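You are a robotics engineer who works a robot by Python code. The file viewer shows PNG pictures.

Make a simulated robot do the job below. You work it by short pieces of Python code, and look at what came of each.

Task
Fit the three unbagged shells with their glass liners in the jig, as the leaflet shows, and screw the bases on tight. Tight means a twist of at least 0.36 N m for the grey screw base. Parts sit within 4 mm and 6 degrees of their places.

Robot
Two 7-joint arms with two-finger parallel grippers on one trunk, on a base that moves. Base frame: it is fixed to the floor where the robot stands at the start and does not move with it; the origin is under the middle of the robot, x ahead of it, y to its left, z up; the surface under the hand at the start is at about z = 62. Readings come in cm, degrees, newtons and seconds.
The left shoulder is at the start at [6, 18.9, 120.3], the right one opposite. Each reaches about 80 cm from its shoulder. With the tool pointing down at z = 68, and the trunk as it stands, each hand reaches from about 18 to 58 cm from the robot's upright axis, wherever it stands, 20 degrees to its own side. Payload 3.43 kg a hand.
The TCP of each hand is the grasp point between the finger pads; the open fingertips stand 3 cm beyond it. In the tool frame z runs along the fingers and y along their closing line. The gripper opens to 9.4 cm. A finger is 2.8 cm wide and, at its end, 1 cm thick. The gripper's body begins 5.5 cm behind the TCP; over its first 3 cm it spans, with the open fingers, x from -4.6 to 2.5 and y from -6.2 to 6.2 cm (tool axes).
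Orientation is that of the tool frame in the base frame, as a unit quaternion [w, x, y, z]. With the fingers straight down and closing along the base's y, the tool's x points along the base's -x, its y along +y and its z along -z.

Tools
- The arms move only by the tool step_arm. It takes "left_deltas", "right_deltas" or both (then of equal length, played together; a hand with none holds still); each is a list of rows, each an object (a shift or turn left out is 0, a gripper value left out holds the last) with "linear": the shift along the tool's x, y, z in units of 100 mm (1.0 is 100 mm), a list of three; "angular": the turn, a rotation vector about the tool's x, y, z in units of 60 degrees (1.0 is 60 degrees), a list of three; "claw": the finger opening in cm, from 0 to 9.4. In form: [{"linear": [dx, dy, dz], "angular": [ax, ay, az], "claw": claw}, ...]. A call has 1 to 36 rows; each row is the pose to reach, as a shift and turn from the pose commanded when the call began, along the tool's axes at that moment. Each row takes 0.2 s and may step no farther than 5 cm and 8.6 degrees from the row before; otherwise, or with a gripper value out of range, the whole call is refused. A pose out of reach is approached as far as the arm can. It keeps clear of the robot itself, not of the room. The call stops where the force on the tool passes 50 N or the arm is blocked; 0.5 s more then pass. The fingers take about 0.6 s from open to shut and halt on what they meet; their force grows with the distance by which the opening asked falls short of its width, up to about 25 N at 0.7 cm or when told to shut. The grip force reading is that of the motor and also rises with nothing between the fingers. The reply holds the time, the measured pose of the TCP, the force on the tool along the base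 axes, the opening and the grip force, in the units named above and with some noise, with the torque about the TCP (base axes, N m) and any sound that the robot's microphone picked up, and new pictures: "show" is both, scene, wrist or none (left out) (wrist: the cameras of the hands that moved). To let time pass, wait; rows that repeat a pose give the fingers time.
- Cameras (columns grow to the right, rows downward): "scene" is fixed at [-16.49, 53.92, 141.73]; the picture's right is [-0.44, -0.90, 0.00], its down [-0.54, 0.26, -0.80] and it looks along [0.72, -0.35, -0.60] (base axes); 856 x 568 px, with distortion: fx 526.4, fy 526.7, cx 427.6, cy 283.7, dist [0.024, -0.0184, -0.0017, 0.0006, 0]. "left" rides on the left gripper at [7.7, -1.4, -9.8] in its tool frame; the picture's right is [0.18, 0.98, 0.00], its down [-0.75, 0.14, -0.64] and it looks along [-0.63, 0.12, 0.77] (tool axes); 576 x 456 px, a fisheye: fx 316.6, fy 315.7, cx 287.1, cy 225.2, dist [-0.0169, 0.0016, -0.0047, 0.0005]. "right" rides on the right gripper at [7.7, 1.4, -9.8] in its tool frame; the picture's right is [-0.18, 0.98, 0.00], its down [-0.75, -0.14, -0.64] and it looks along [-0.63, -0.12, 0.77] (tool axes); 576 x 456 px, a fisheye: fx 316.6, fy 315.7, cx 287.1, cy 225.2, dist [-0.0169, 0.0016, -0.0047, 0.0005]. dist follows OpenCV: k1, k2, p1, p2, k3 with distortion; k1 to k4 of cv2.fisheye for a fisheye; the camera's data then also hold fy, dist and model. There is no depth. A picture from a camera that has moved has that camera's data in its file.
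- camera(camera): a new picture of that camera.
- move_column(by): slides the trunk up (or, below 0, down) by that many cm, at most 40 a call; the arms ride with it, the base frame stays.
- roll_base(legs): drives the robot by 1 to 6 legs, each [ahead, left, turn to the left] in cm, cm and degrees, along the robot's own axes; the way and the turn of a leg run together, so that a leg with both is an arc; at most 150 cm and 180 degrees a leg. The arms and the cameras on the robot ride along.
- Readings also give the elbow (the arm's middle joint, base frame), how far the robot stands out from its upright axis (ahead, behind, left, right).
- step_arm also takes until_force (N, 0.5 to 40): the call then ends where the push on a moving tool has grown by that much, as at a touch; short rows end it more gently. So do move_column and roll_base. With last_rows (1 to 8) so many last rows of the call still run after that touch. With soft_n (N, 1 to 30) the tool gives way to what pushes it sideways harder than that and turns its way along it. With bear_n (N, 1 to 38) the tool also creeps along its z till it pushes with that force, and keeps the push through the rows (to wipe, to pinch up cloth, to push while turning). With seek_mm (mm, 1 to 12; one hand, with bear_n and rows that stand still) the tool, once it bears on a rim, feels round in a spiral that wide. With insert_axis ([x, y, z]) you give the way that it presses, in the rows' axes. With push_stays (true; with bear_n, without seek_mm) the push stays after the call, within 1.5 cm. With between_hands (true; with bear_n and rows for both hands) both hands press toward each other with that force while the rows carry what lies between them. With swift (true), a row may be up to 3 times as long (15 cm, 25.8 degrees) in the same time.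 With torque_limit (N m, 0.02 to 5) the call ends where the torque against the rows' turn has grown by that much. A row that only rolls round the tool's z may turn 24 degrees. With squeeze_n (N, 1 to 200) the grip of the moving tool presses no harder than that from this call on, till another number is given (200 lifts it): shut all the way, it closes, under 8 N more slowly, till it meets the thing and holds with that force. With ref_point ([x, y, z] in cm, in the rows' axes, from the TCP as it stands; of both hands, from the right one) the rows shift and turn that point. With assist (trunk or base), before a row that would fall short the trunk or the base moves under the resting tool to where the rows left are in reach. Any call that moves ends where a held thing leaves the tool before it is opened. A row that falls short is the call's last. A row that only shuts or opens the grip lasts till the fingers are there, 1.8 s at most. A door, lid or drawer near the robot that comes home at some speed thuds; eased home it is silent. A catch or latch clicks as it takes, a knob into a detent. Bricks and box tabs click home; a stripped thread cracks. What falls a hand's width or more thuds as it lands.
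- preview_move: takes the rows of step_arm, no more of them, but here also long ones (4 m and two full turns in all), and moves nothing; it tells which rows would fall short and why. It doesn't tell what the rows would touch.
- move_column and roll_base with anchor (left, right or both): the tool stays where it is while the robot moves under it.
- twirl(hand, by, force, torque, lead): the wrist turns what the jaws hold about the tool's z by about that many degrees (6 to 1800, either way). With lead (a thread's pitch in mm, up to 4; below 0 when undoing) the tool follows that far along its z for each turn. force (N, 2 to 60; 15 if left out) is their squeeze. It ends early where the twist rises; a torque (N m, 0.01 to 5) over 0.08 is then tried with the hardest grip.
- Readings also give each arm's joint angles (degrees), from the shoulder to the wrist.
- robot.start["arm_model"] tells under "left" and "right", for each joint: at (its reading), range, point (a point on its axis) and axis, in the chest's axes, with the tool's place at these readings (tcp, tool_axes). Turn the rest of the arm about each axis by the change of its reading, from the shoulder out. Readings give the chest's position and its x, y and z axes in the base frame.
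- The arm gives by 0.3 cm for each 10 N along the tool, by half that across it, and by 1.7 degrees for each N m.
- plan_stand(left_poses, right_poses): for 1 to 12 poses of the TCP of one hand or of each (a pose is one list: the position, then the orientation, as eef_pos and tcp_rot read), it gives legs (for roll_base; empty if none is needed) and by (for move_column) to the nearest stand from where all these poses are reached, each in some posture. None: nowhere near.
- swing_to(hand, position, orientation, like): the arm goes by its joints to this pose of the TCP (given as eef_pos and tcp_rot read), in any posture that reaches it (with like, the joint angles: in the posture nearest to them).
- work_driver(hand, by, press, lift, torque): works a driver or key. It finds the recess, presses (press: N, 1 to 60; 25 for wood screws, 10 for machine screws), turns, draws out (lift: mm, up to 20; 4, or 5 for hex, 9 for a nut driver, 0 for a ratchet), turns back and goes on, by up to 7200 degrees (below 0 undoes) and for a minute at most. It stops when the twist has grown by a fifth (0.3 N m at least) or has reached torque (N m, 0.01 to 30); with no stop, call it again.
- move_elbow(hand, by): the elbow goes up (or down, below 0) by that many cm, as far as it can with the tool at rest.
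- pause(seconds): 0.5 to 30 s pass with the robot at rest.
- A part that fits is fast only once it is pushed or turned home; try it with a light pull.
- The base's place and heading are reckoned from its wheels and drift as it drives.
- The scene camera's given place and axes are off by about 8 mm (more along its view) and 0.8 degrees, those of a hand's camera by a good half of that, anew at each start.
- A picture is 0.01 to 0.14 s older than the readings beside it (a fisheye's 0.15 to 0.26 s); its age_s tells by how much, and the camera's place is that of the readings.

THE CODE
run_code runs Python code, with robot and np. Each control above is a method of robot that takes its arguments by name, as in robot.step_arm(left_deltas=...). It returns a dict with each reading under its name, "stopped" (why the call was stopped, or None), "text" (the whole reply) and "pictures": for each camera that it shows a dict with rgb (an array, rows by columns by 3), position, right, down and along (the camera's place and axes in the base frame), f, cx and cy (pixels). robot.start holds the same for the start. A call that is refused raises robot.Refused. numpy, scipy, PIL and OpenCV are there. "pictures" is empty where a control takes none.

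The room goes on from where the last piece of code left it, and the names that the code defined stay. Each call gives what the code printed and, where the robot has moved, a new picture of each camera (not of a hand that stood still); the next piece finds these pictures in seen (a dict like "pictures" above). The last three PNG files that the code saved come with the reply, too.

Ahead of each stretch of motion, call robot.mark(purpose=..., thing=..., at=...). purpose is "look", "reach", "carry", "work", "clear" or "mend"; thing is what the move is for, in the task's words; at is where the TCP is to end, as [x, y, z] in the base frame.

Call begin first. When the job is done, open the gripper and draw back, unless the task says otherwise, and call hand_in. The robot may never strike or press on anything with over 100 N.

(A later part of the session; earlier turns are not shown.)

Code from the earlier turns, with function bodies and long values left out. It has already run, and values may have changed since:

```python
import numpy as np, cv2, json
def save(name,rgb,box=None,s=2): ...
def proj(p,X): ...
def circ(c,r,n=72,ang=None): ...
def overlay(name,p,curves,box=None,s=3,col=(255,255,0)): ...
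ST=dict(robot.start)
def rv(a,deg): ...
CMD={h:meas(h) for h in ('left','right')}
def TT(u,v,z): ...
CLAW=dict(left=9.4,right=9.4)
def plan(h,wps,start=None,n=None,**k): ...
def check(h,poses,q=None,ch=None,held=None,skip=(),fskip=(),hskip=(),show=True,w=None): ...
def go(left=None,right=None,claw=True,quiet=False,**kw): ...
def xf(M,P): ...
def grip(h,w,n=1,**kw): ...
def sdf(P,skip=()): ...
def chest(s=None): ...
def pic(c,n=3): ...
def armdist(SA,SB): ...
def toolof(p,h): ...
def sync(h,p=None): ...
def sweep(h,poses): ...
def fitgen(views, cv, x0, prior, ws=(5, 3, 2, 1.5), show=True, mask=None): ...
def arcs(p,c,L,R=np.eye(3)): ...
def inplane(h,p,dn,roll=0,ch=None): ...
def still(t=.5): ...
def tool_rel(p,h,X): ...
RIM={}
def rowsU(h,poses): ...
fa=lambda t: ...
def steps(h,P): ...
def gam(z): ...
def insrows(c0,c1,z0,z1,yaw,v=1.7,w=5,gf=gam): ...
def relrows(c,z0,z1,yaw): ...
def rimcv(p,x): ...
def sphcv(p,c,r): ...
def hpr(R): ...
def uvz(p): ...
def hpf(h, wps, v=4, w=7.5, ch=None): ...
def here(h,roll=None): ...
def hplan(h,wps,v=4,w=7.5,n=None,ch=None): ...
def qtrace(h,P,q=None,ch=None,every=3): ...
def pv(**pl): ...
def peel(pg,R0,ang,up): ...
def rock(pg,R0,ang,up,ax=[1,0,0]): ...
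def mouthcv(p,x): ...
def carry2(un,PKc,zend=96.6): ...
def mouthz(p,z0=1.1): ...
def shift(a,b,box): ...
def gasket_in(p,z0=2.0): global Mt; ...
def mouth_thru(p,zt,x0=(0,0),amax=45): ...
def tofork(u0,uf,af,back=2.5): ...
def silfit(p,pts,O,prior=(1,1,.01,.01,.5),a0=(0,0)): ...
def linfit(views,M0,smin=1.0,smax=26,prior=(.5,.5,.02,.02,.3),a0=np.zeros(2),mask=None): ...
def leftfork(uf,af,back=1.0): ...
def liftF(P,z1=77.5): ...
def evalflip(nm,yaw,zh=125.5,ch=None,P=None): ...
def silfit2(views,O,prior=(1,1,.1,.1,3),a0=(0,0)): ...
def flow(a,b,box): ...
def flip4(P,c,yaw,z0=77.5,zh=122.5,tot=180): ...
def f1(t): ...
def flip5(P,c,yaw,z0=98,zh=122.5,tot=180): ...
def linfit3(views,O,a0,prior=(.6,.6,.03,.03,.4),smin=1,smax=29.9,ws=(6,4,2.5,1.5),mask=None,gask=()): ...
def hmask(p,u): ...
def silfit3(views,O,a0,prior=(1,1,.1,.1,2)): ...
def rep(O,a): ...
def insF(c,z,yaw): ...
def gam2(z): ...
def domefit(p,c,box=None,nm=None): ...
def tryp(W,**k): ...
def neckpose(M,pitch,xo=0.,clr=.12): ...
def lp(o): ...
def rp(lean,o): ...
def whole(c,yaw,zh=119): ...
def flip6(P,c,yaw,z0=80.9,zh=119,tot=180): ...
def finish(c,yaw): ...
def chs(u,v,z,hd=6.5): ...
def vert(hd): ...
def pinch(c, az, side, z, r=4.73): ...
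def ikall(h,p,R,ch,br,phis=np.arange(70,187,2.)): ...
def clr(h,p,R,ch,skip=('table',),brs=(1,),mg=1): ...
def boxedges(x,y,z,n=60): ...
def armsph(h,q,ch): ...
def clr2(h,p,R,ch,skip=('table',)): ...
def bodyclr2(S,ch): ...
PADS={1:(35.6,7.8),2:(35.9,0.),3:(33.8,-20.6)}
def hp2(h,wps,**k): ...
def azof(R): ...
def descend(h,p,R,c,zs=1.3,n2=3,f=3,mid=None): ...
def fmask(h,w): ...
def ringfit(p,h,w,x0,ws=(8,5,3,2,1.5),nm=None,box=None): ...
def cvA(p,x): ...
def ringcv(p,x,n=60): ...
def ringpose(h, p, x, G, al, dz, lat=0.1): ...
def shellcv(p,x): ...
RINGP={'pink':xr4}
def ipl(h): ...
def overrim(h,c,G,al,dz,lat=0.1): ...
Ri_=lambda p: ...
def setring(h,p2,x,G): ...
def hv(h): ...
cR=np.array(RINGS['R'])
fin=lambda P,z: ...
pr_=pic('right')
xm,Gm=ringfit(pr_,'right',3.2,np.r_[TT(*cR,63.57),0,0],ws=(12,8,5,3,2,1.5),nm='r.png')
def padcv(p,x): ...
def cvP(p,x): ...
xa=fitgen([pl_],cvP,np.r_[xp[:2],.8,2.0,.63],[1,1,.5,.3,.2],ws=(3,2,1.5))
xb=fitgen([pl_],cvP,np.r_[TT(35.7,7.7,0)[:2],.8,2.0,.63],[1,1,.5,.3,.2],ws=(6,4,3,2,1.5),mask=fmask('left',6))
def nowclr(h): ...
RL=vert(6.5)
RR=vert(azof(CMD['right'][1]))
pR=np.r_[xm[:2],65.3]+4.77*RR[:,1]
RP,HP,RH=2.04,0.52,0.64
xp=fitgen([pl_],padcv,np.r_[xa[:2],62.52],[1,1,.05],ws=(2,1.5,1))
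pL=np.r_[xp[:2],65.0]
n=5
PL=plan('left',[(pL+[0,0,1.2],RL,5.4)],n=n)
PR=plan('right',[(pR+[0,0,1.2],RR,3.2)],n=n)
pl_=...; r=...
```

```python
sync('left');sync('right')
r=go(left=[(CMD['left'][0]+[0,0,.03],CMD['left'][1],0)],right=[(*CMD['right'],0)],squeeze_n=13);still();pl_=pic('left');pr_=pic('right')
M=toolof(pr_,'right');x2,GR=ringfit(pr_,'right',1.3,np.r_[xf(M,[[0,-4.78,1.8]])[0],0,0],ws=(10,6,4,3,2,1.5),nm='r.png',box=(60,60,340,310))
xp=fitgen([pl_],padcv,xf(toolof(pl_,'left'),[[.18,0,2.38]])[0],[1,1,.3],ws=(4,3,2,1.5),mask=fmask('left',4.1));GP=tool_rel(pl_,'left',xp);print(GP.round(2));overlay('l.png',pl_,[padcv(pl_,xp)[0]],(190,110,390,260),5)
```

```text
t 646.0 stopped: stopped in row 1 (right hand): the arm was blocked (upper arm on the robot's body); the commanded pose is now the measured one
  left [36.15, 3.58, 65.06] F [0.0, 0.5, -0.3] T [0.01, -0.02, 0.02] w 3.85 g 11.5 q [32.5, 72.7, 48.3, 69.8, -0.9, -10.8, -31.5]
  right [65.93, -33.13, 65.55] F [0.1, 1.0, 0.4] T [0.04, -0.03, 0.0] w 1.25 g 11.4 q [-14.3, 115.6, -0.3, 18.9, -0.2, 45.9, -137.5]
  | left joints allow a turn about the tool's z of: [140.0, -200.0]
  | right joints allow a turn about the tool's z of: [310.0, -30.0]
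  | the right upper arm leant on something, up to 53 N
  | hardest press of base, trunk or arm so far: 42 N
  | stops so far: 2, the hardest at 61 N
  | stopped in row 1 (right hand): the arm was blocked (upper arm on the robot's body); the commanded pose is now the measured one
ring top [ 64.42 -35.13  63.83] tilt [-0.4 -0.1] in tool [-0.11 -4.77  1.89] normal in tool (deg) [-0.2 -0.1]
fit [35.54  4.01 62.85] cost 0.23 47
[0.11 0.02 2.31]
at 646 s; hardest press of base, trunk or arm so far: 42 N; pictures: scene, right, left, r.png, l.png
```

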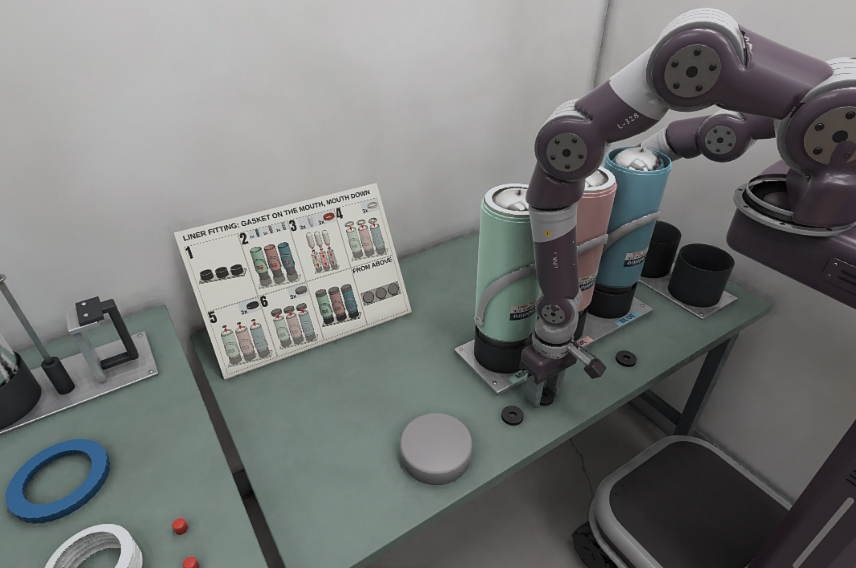

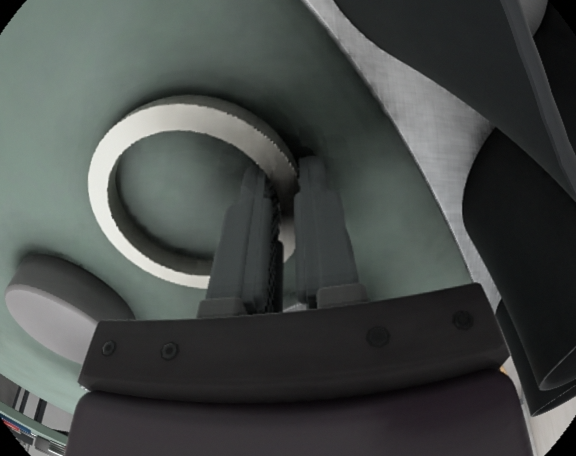

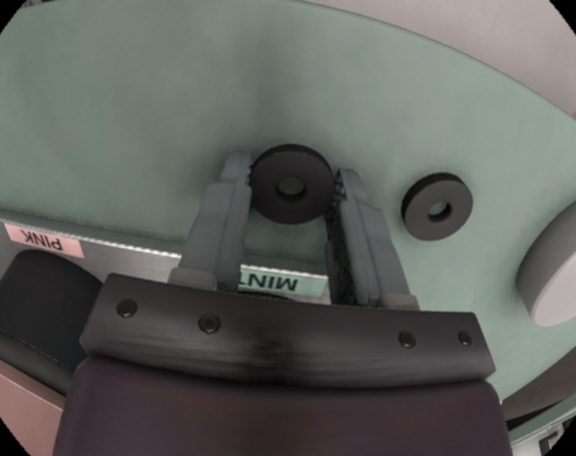

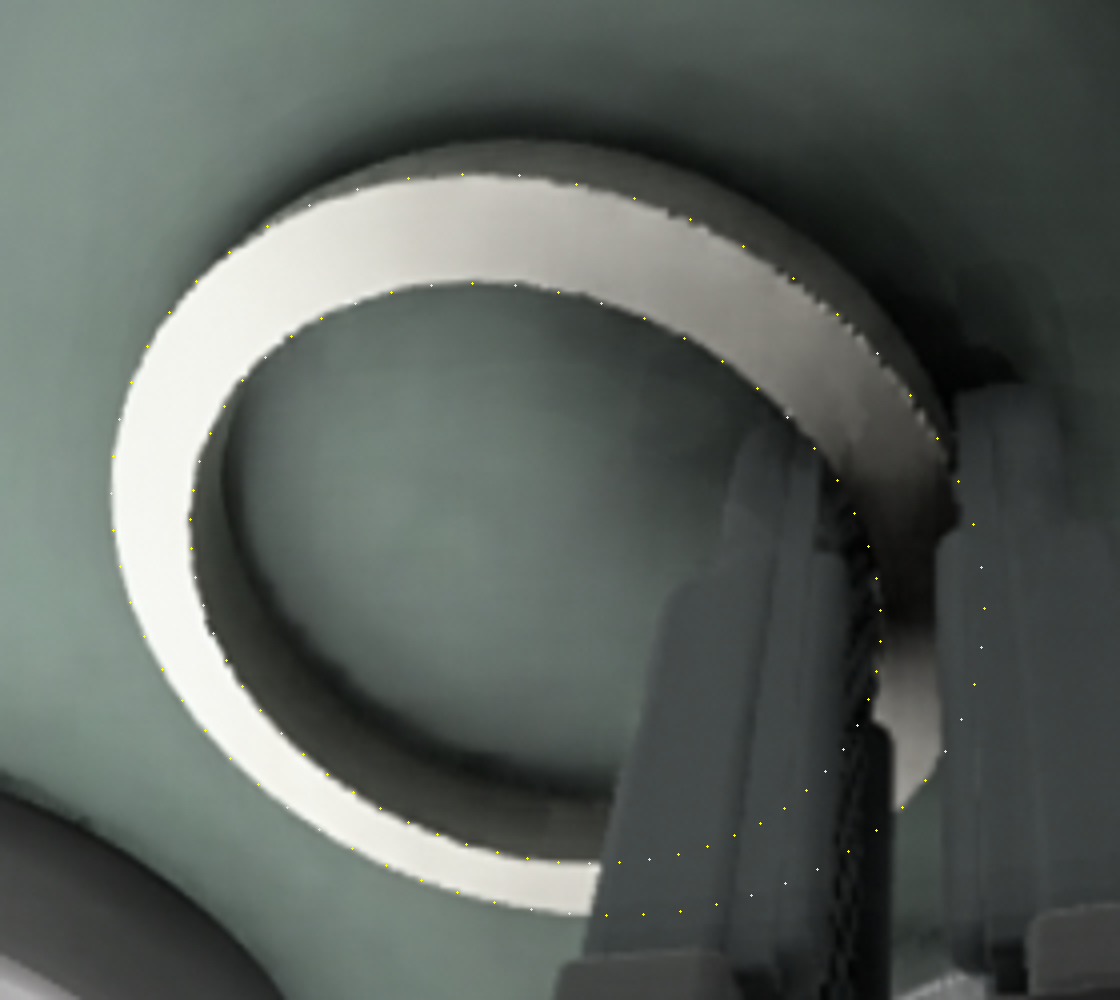

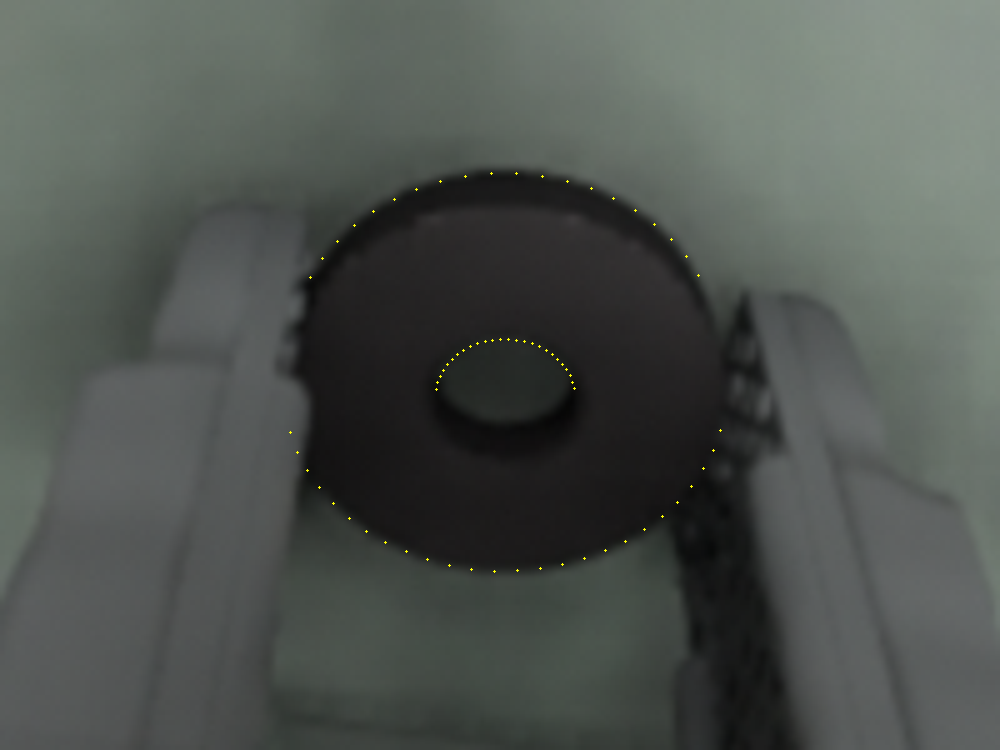

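```python
sync('left');sync('right');CLAW['left']=CLAW['right']=0
cb=np.r_[RIM['blue'][:2],97.9];pe,Re=overrim('right',cb,GR,10,4.2);p0,R0_=CMD['right'];Ri_=lambda p:inplane('right',p,90)
w1=p0+[0,0,3];w2=TT(62,-41,80);w3=TT(59,-41,97);w4=TT(53,-35,106.5)
P=plan('right',[(w2,vert(150),0),(w3,vert(95),0),(w4,vert(55)@rv([1,0,0],-4),0),(pe,Re,0)],start=(w1,R0_,0),v=4.2,w=7.5);PR=[(p0+[0,0,1.3],R0_,0),(w1,R0_,0)]+P[1:]
cm=RINGP['mint'][:3].copy();pm=np.r_[cm[:2],105.8];p0,R0_=CMD['left']
PL=plan('left',[(p0+TT(-.8,0,4),R0_,0),(TT(33.8,0,88),R0_,0),(TT(36,0,103),vert(20),0),(TT(42,0,106.3),vert(27),0),(pm,inplane('left',pm,90),0)],n=len(PR))
held=np.vstack([circ((0,-4.77,z),5.5,24) for z in (1.8,3.5)]);check('right',PR,held=held,w=1.3,skip=('table',));check('left',PL,w=4,skip=('table',));print(steps('right',PR),steps('left',PL),len(PR),armdist(sweep('left',PL),sweep('right',PR)))
t=robot.preview_move(left_deltas=rowsU('left',PL),right_deltas=rowsU('right',PR))['text'];print(t)
```

```text
right n 21 ikerr 0.01 qend [-32.  13.  38.  82.  13.  49. -14.] qmin [ -32.   13.    7.   22.   -0.   37. -137.] qmax [-12. 108.  38.  82.  13.  53. -14.] 
    [(('arm', 'blueJ'), (2.0, 0)), (('held', 'blueD'), (2.1, 20)), (('fing', 'blueD'), (2.4, 19)), (('arm', 'blueD'), (2.6, 0)), (('body', 'rack2'), (2.6, 0))]
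left n 21 ikerr 0.02 qend [ 22.  18.  18. 105.  -0.  39.   0.] qmin [ 22.   4.  18.  71.  -3. -13. -34.] qmax [ 35.  71.  53. 128.   3.  39.   0.] 
    [(('arm', 'mintJ'), (1.2, 0)), (('body', 'mintJ'), (1.5, 0)), (('arm', 'mintD'), (1.7, 0)), (('fing', 'mintD'), (2.1, 20)), (('body', 'cupM'), (3.0, 0))]
(np.float64(7.4), np.float64(4.3)) (np.float64(3.0), np.float64(2.7)) 21 14.985439483676899
every row is in reach
at 646 s; hardest press of base, trunk or arm so far: 42 N; pictures: scene
```

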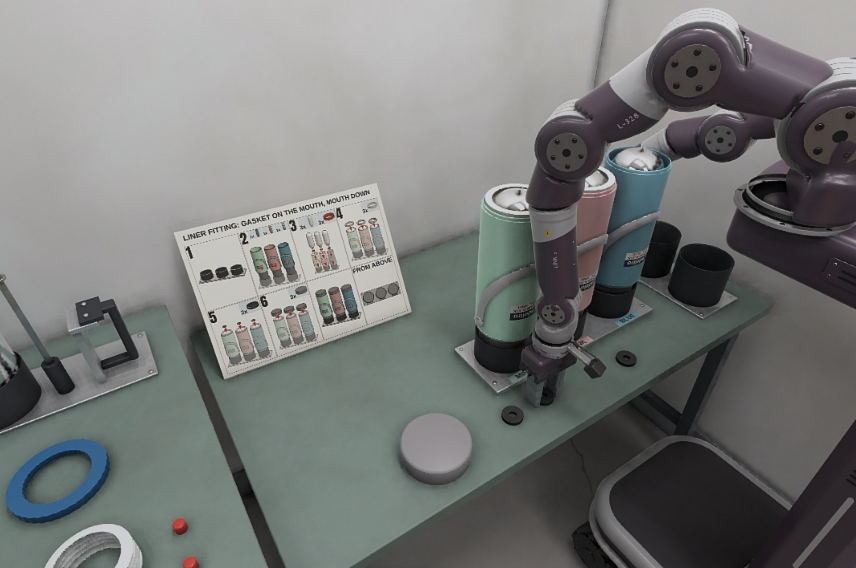

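```python
robot.mark(purpose='carry',thing='white ring onto the blue shell',at=[float(v) for v in pe-[0,0,3.2]])
r=go(right=PR[:3],claw=False)
if not r['stopped']:
    PL=plan('left',[(p0+TT(-.8,0,4),R0_,0),(TT(33.8,0,88),R0_,0),(TT(36,0,103),vert(20),0),(TT(42,0,106.3),vert(27),0),(pm,inplane('left',pm,90),0)],n=len(PR)-3)
    r=go(left=PL,right=PR[3:],claw=False);still();p2=pic('right');M=toolof(p2,'right');n_=M[:3,:3]@GR[:3,2]
    x2,GR=ringfit(p2,'right',1.3,np.r_[xf(M,[GR[:3,3]])[0],np.degrees(-n_[1]),np.degrees(n_[0])],ws=(4,3,2,1.5))
    x=fitgen([p2],rimcv,cb,[1,1,1],ws=(8,5,3,2,1.5));print(uvz(x))
    overlay('r.png',p2,[ringcv(p2,x2)[0],rimcv(p2,x)[0],sphcv(p2,x+[0,0,1.8-5.24],5.24)[0]],(60,30,340,310),4);print(ST['chest position'])
```

```text
t 647.6 stopped: None
  right [66.25, -33.74, 72.91] F [-0.6, 0.3, -0.5] T [-0.04, -0.01, 0.01] w 1.24 g 11.9 q [-13.3, 86.4, 14.9, 43.7, 0.2, 35.0, -135.9]
  | right joints allow a turn about the tool's z of: [300.0, -30.0]
  | the right upper arm leant on something, up to 39 N
  | hardest press of base, trunk or arm so far: 42 N
  | stops so far: 2, the hardest at 61 N
t 651.7 stopped: None
  left [48.61, 4.61, 105.84] F [0.1, 0.1, -0.1] T [0.0, 0.01, -0.05] w 3.87 g 11.9 q [21.5, 15.2, 21.9, 103.4, 0.0, 39.2, 0.0]
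  right [49.32, -22.38, 106.23] F [0.2, -1.1, -0.2] T [0.05, -0.01, 0.01] w 1.24 g 11.4 q [-31.9, 19.9, 22.5, 93.3, 14.3, 45.8, -15.2]
  | left joints allow a turn about the tool's z of: [170.0, -170.0]
  | right joints allow a turn about the tool's z of: [180.0, -150.0]
  | hardest press of base, trunk or arm so far: 42 N
  | stops so far: 2, the hardest at 61 N
ring top [ 49.16 -30.79 103.67] tilt [7.5 7.2] in tool [-0.1  -4.76  1.88] normal in tool (deg) [-0.2 -0.1]
fit [ 52.16 -24.81  97.9 ] cost 0.29 45
[ 49.02 -30.55  97.9 ]
[12.13, -31.31, 119.24]
at 652 s; hardest press of base, trunk or arm so far: 42 N; pictures: scene, right, left, r.png
```

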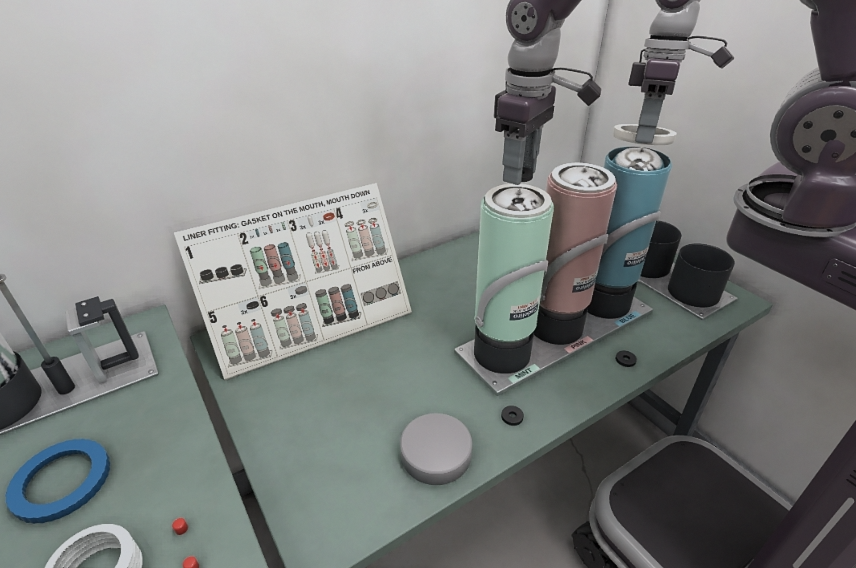

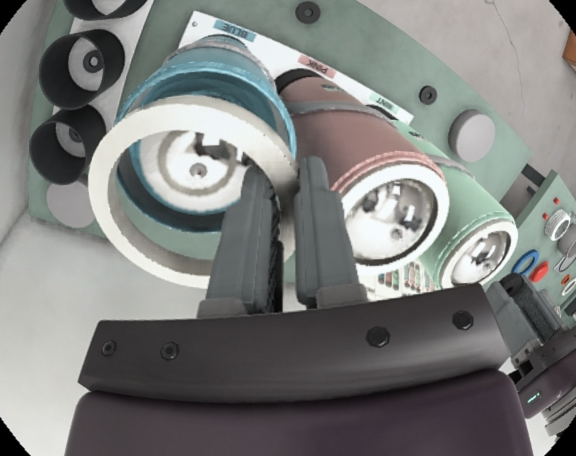

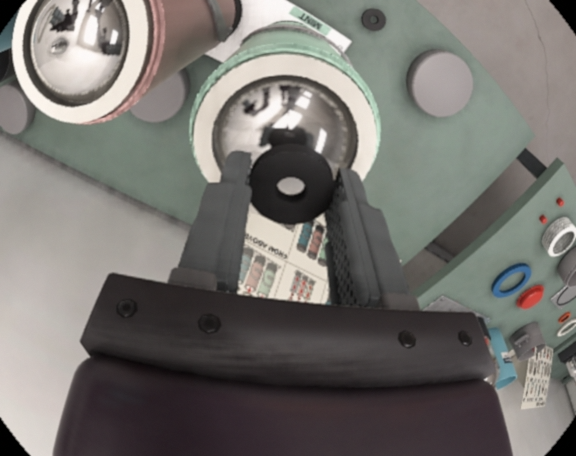

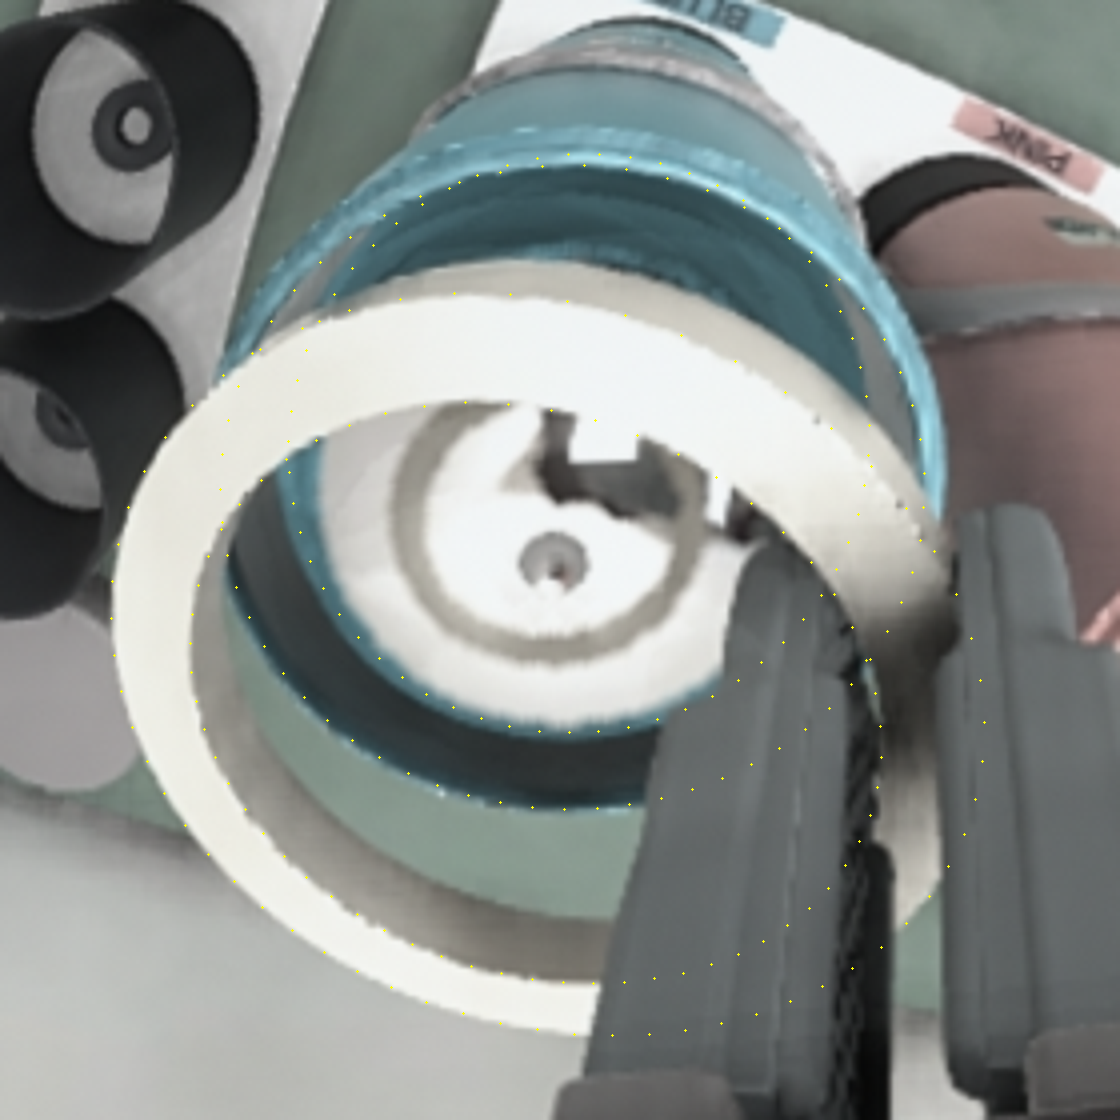

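```python
xr=setring('right',p2,x,GR);RINGP['blue']=xr
pl_=pic('left');xm,_=ringfit(pl_,'left',4.0,RINGP['mint'],ws=(8,5,3,2,1.5))
M=toolof(pl_,'left');xp=fitgen([pl_],padcv,xf(M,[GP])[0],[1,1,.3],ws=(3,2,1.5),mask=fmask('left',4.1));print(tool_rel(pl_,'left',xp).round(2),GP.round(2))
overlay('l2.png',pl_,[padcv(pl_,xp)[0],ringcv(pl_,xm)[0],xm[:3]+np.array([[0,0,.9],[0,0,1.3],[0,0,1.7]])],(180,40,400,240),5)
```

```text
shift [ 0.09 -0.04 -3.28]
t 654.2 stopped: None
  right [49.42, -22.43, 103.06] F [0.6, -0.4, -0.2] T [0.01, 0.0, 0.02] w 1.24 g 11.8 q [-31.9, 22.7, 24.7, 92.9, 15.5, 41.3, -17.0]
  | right joints allow a turn about the tool's z of: [190.0, -150.0]
  | hardest press of base, trunk or arm so far: 42 N
  | stops so far: 2, the hardest at 61 N
t 655.4 stopped: None
  right [49.47, -22.4, 103.01] F [-0.3, 0.1, -0.8] T [0.02, -0.03, -0.01] w 2.0 g 0.1 q [-31.9, 23.1, 24.6, 92.6, 15.4, 41.6, -16.9]
  | right joints allow a turn about the tool's z of: [190.0, -150.0]
  | hardest press of base, trunk or arm so far: 42 N
  | stops so far: 2, the hardest at 61 N
ring top [ 48.65 -30.55  98.84] tilt [-1.9 -0.9] in tool [ 0.28 -4.61  3.54] normal in tool (deg) [-0.6 12. ]
over rim [-0.36 -0.04  0.94] [0.4, 0.21, -0.27]
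ring top [48.52 -0.36 98.8 ] tilt [ 2.  -3.6] in tool [-0.03 -0.3   6.99] normal in tool (deg) [ 4.1 -0.1]
fit [ 47.95   5.33 103.46] cost 0.46 61
[0.14 0.01 2.33] [0.11 0.02 2.31]
at 656 s; hardest press of base, trunk or arm so far: 42 N; pictures: scene, right, l.png, l2.png
```

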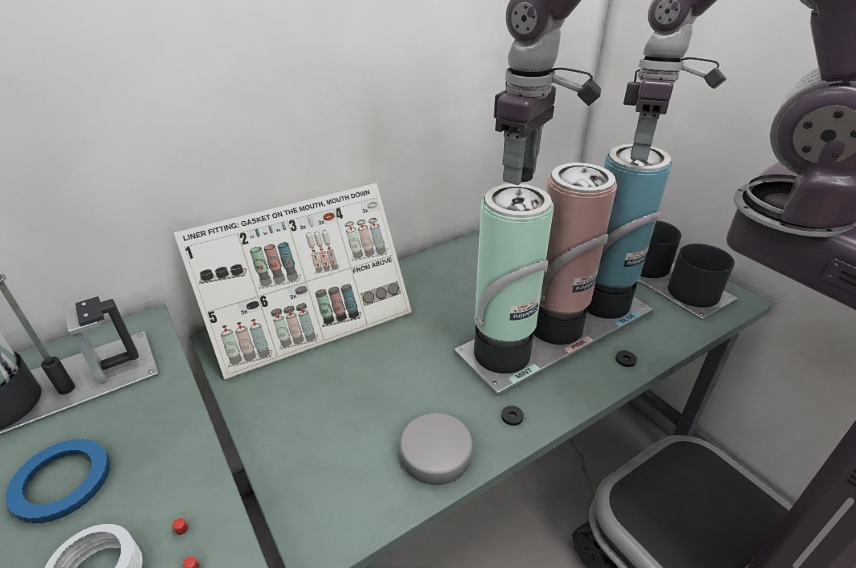

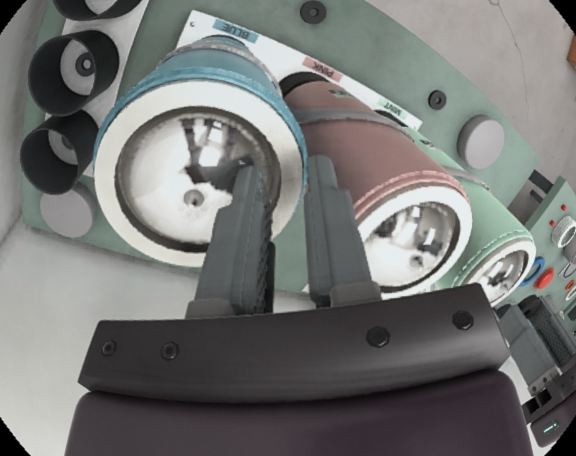

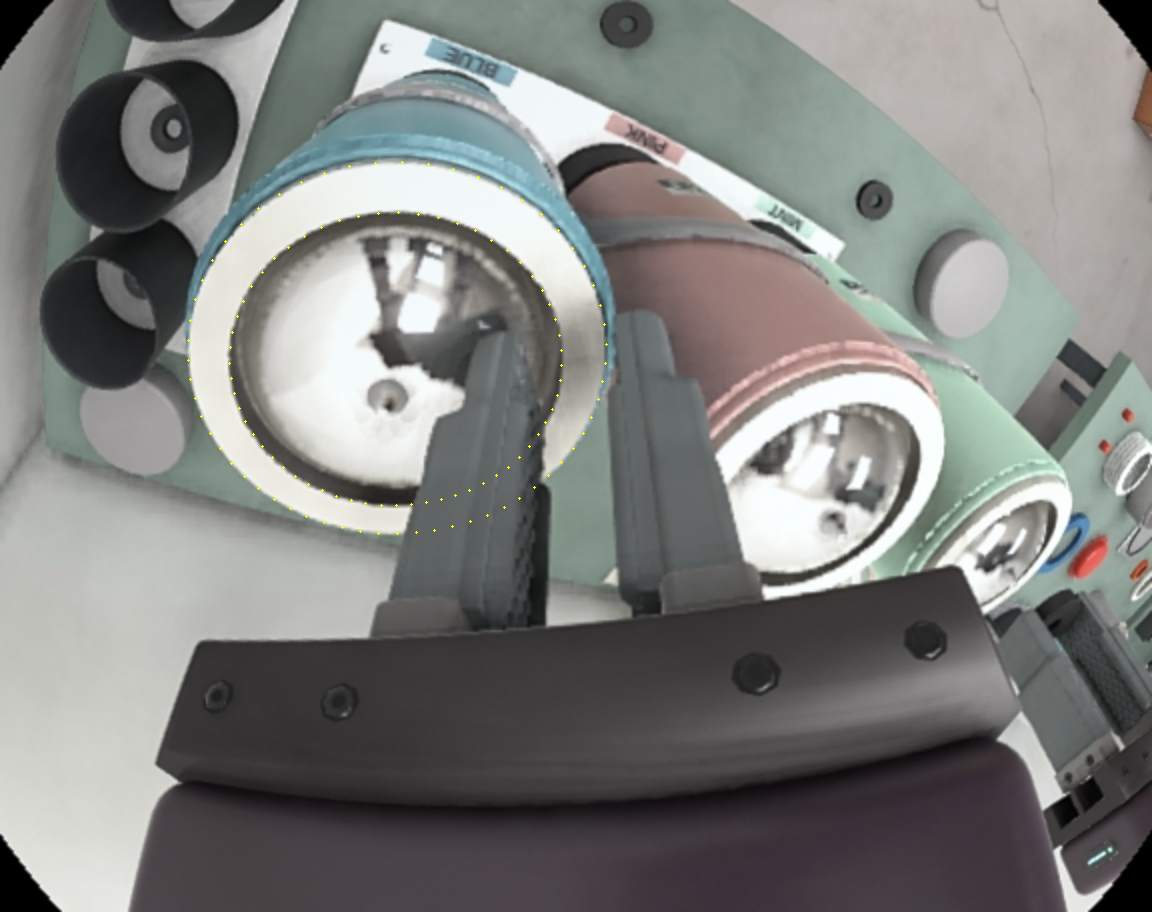

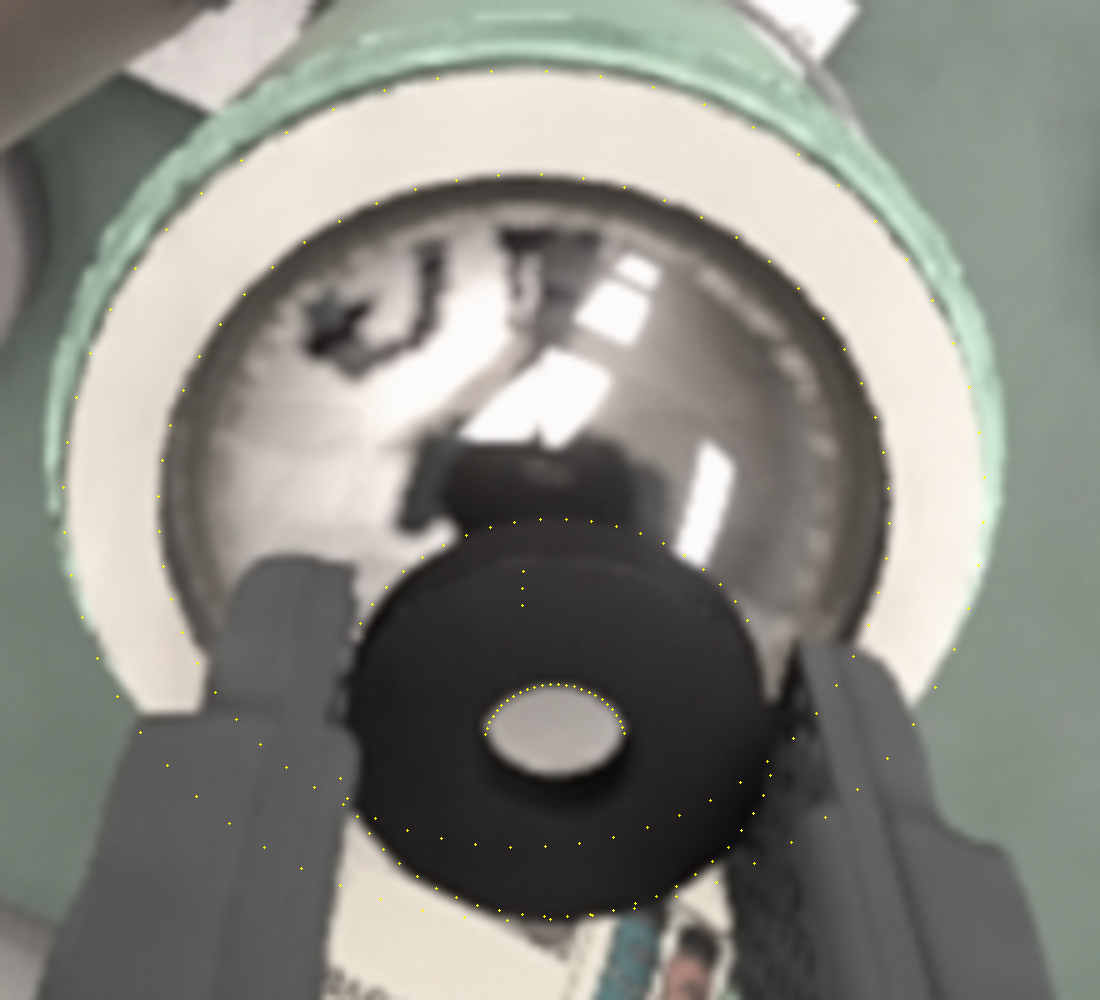

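```python
def pmask(h,w,G):
    f0=fmask(h,w)
    def f(p,uv):
        M=toolof(p,h);m=np.zeros(p['rgb'].shape[:2],np.uint8);cv2.fillConvexPoly(m,cv2.convexHull(proj(p,xf(M,np.vstack([circ(G,2.3),circ(G+[0,0,.6],2.3)]))).astype(np.int32)),1)
        u=np.clip(uv.round().astype(int),0,[m.shape[1]-1,m.shape[0]-1]);return f0(p,uv)&(m[u[:,1],u[:,0]]==0)
    return f
def ringlevel(p,h,x0,G,w=4.1):
    return fitgen([p],ringcv,np.r_[x0[:3],0,0],[1,1,1,.15,.15],ws=(8,5,3,2,1.5),mask=pmask(h,w,G))
def setpad(h,p,x0,G):
    x=ringlevel(p,h,x0,G);M=toolof(p,h);d=x[:3]+[0,0,0.87]-xf(M,[G+[0,0,HP]])[0];print('shift',d.round(2));p0,R=CMD[h]
    r=go(**{h:[(p0+d*[min(1,s*1.8),min(1,s*1.8),0]+[0,0,(d[2]+1.15)*s],R,0) for s in (.25,.6,.88,1)]},claw=False);still()
    p=pic(h);x=ringlevel(p,h,x,G);M=toolof(p,h);d=x[:3]+[0,0,0.87]-xf(M,[G+[0,0,HP]])[0];print('left over',d.round(2))
    overlay('l2.png',p,[ringcv(p,x)[0],x[:3]+np.array([[0,0,.9],[0,0,1.3],[0,0,1.7]])],(170,60,410,280),5);return x,d
GP=tool_rel(pl_,'left',xp)
robot.mark(purpose='carry',thing='black pad onto the mint liner',at=[float(v) for v in np.r_[xm[:2],102.5]])
x,d=setpad('left',pl_,xm,GP)
```

```text
fit [48.24  5.13 98.69  0.   -0.01] cost 0.16 70
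shift [ 0.3  -0.21 -3.38]
t 656.9 stopped: None
  left [49.04, 4.49, 103.43] F [-0.9, 0.0, 0.9] T [-0.02, 0.03, 0.01] w 3.87 g 12.0 q [21.2, 17.8, 23.5, 102.8, 0.0, 35.7, 0.3]
  | left joints allow a turn about the tool's z of: [170.0, -170.0]
  | hardest press of base, trunk or arm so far: 42 N
  | stops so far: 2, the hardest at 61 N
fit [48.33  5.1  98.71 -0.01  0.07] cost 0.20 77
left over [-0.05 -0.06 -1.12]
at 657 s; hardest press of base, trunk or arm so far: 42 N; pictures: scene, left, l2.png
```

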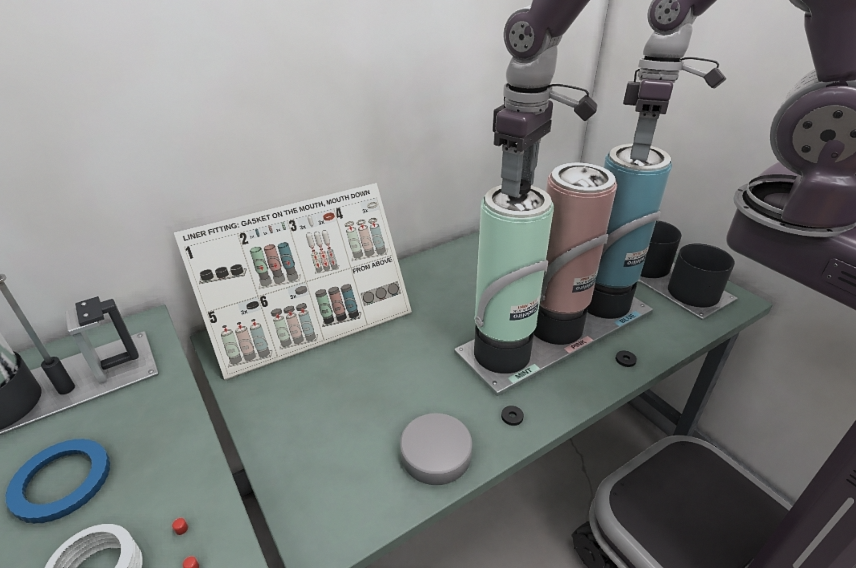

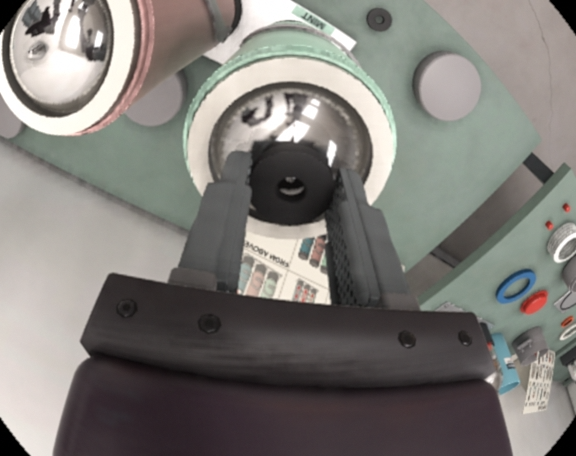

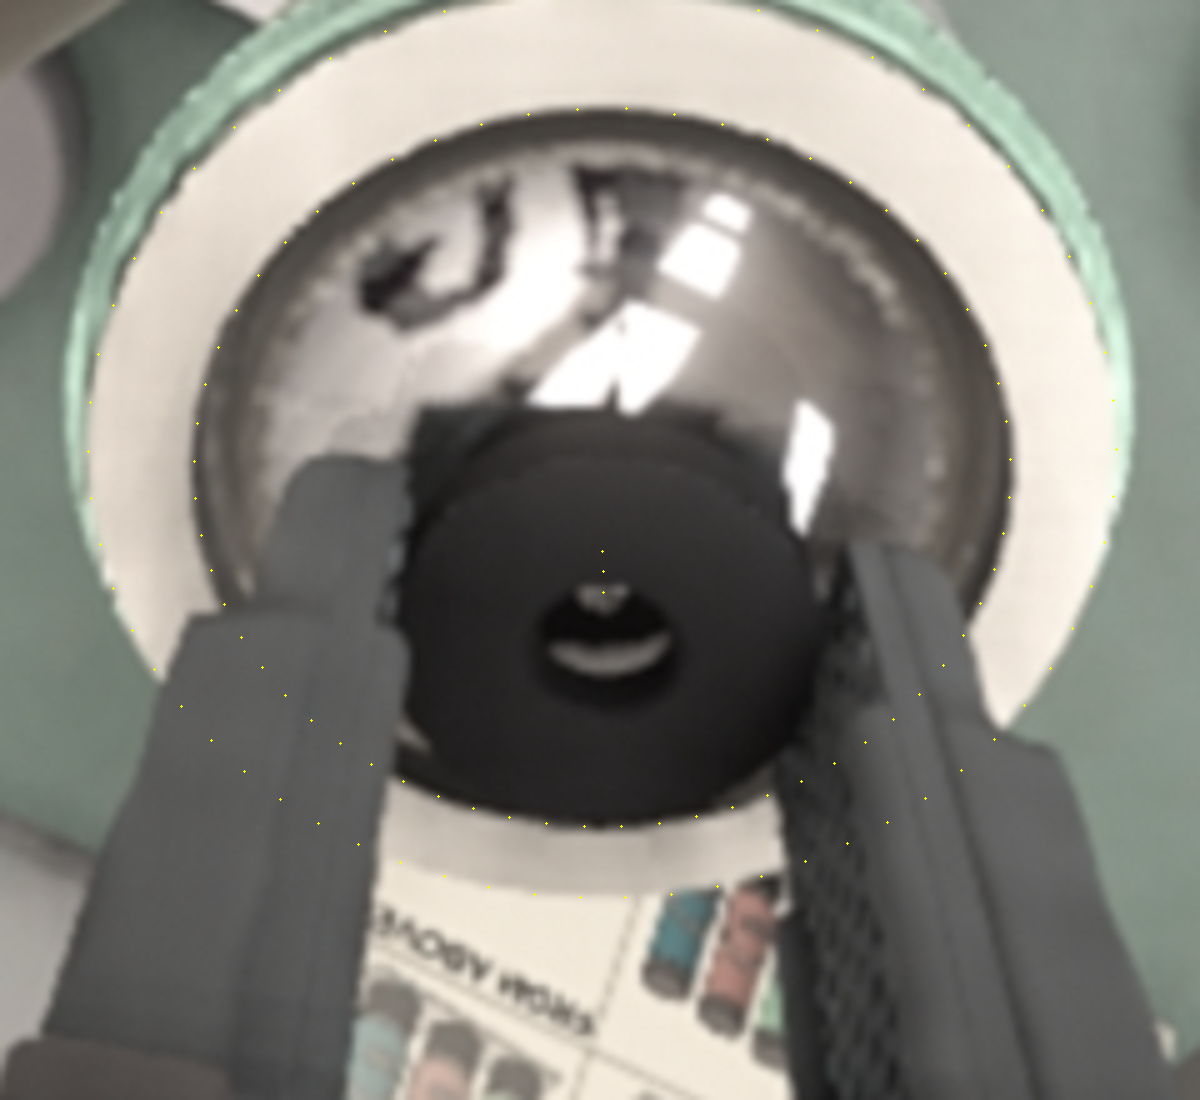

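```python
def droppad(h,d):
    p0,R=CMD[h]
    r=go(**{h:[(p0+d*[1,1,0]+[0,0,z],R,0) for z in (d[2]*.35,d[2]*.65,d[2]*.87,d[2]-.02,d[2]-.15,d[2]-.28)]},claw=False,until_force=2.5)
    r=grip(h,5.2);still();p=pic(h);save('l2.png',p['rgb'],(170,60,410,280),5);return p
p3=droppad('left',d);ps=pic('scene');save('s.png',ps['rgb'],(470,130,690,240),6)
```

```text
t 658.8 stopped: stopped in row 4 (left hand): the force on the tool changed by as much as was asked; the commanded pose now lies on the row's line, as far along as the tool got
  left [48.88, 4.53, 102.76] F [-0.8, -0.2, 0.1] T [0.01, 0.01, -0.03] w 3.87 g 12.7 q [21.2, 18.4, 24.2, 102.7, 0.0, 34.4, 0.3]
  | left joints allow a turn about the tool's z of: [170.0, -170.0]
  | hardest press of base, trunk or arm so far: 42 N
  | stops so far: 2, the hardest at 61 N
  | stopped in row 4 (left hand): the force on the tool changed by as much as was asked; the commanded pose now lies on the row's line, as far along as the tool got
t 659.4 stopped: None
  left [48.92, 4.55, 102.74] F [-1.2, -0.2, -0.1] T [0.01, -0.02, 0.02] w 5.2 g 0.0 q [21.2, 18.6, 24.1, 102.6, 0.0, 34.5, 0.3]
  | left joints allow a turn about the tool's z of: [170.0, -170.0]
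  | hardest press of base, trunk or arm so far: 42 N
  | stops so far: 2, the hardest at 61 N
at 660 s; hardest press of base, trunk or arm so far: 42 N; pictures: scene, left, l2.png, s.png
```

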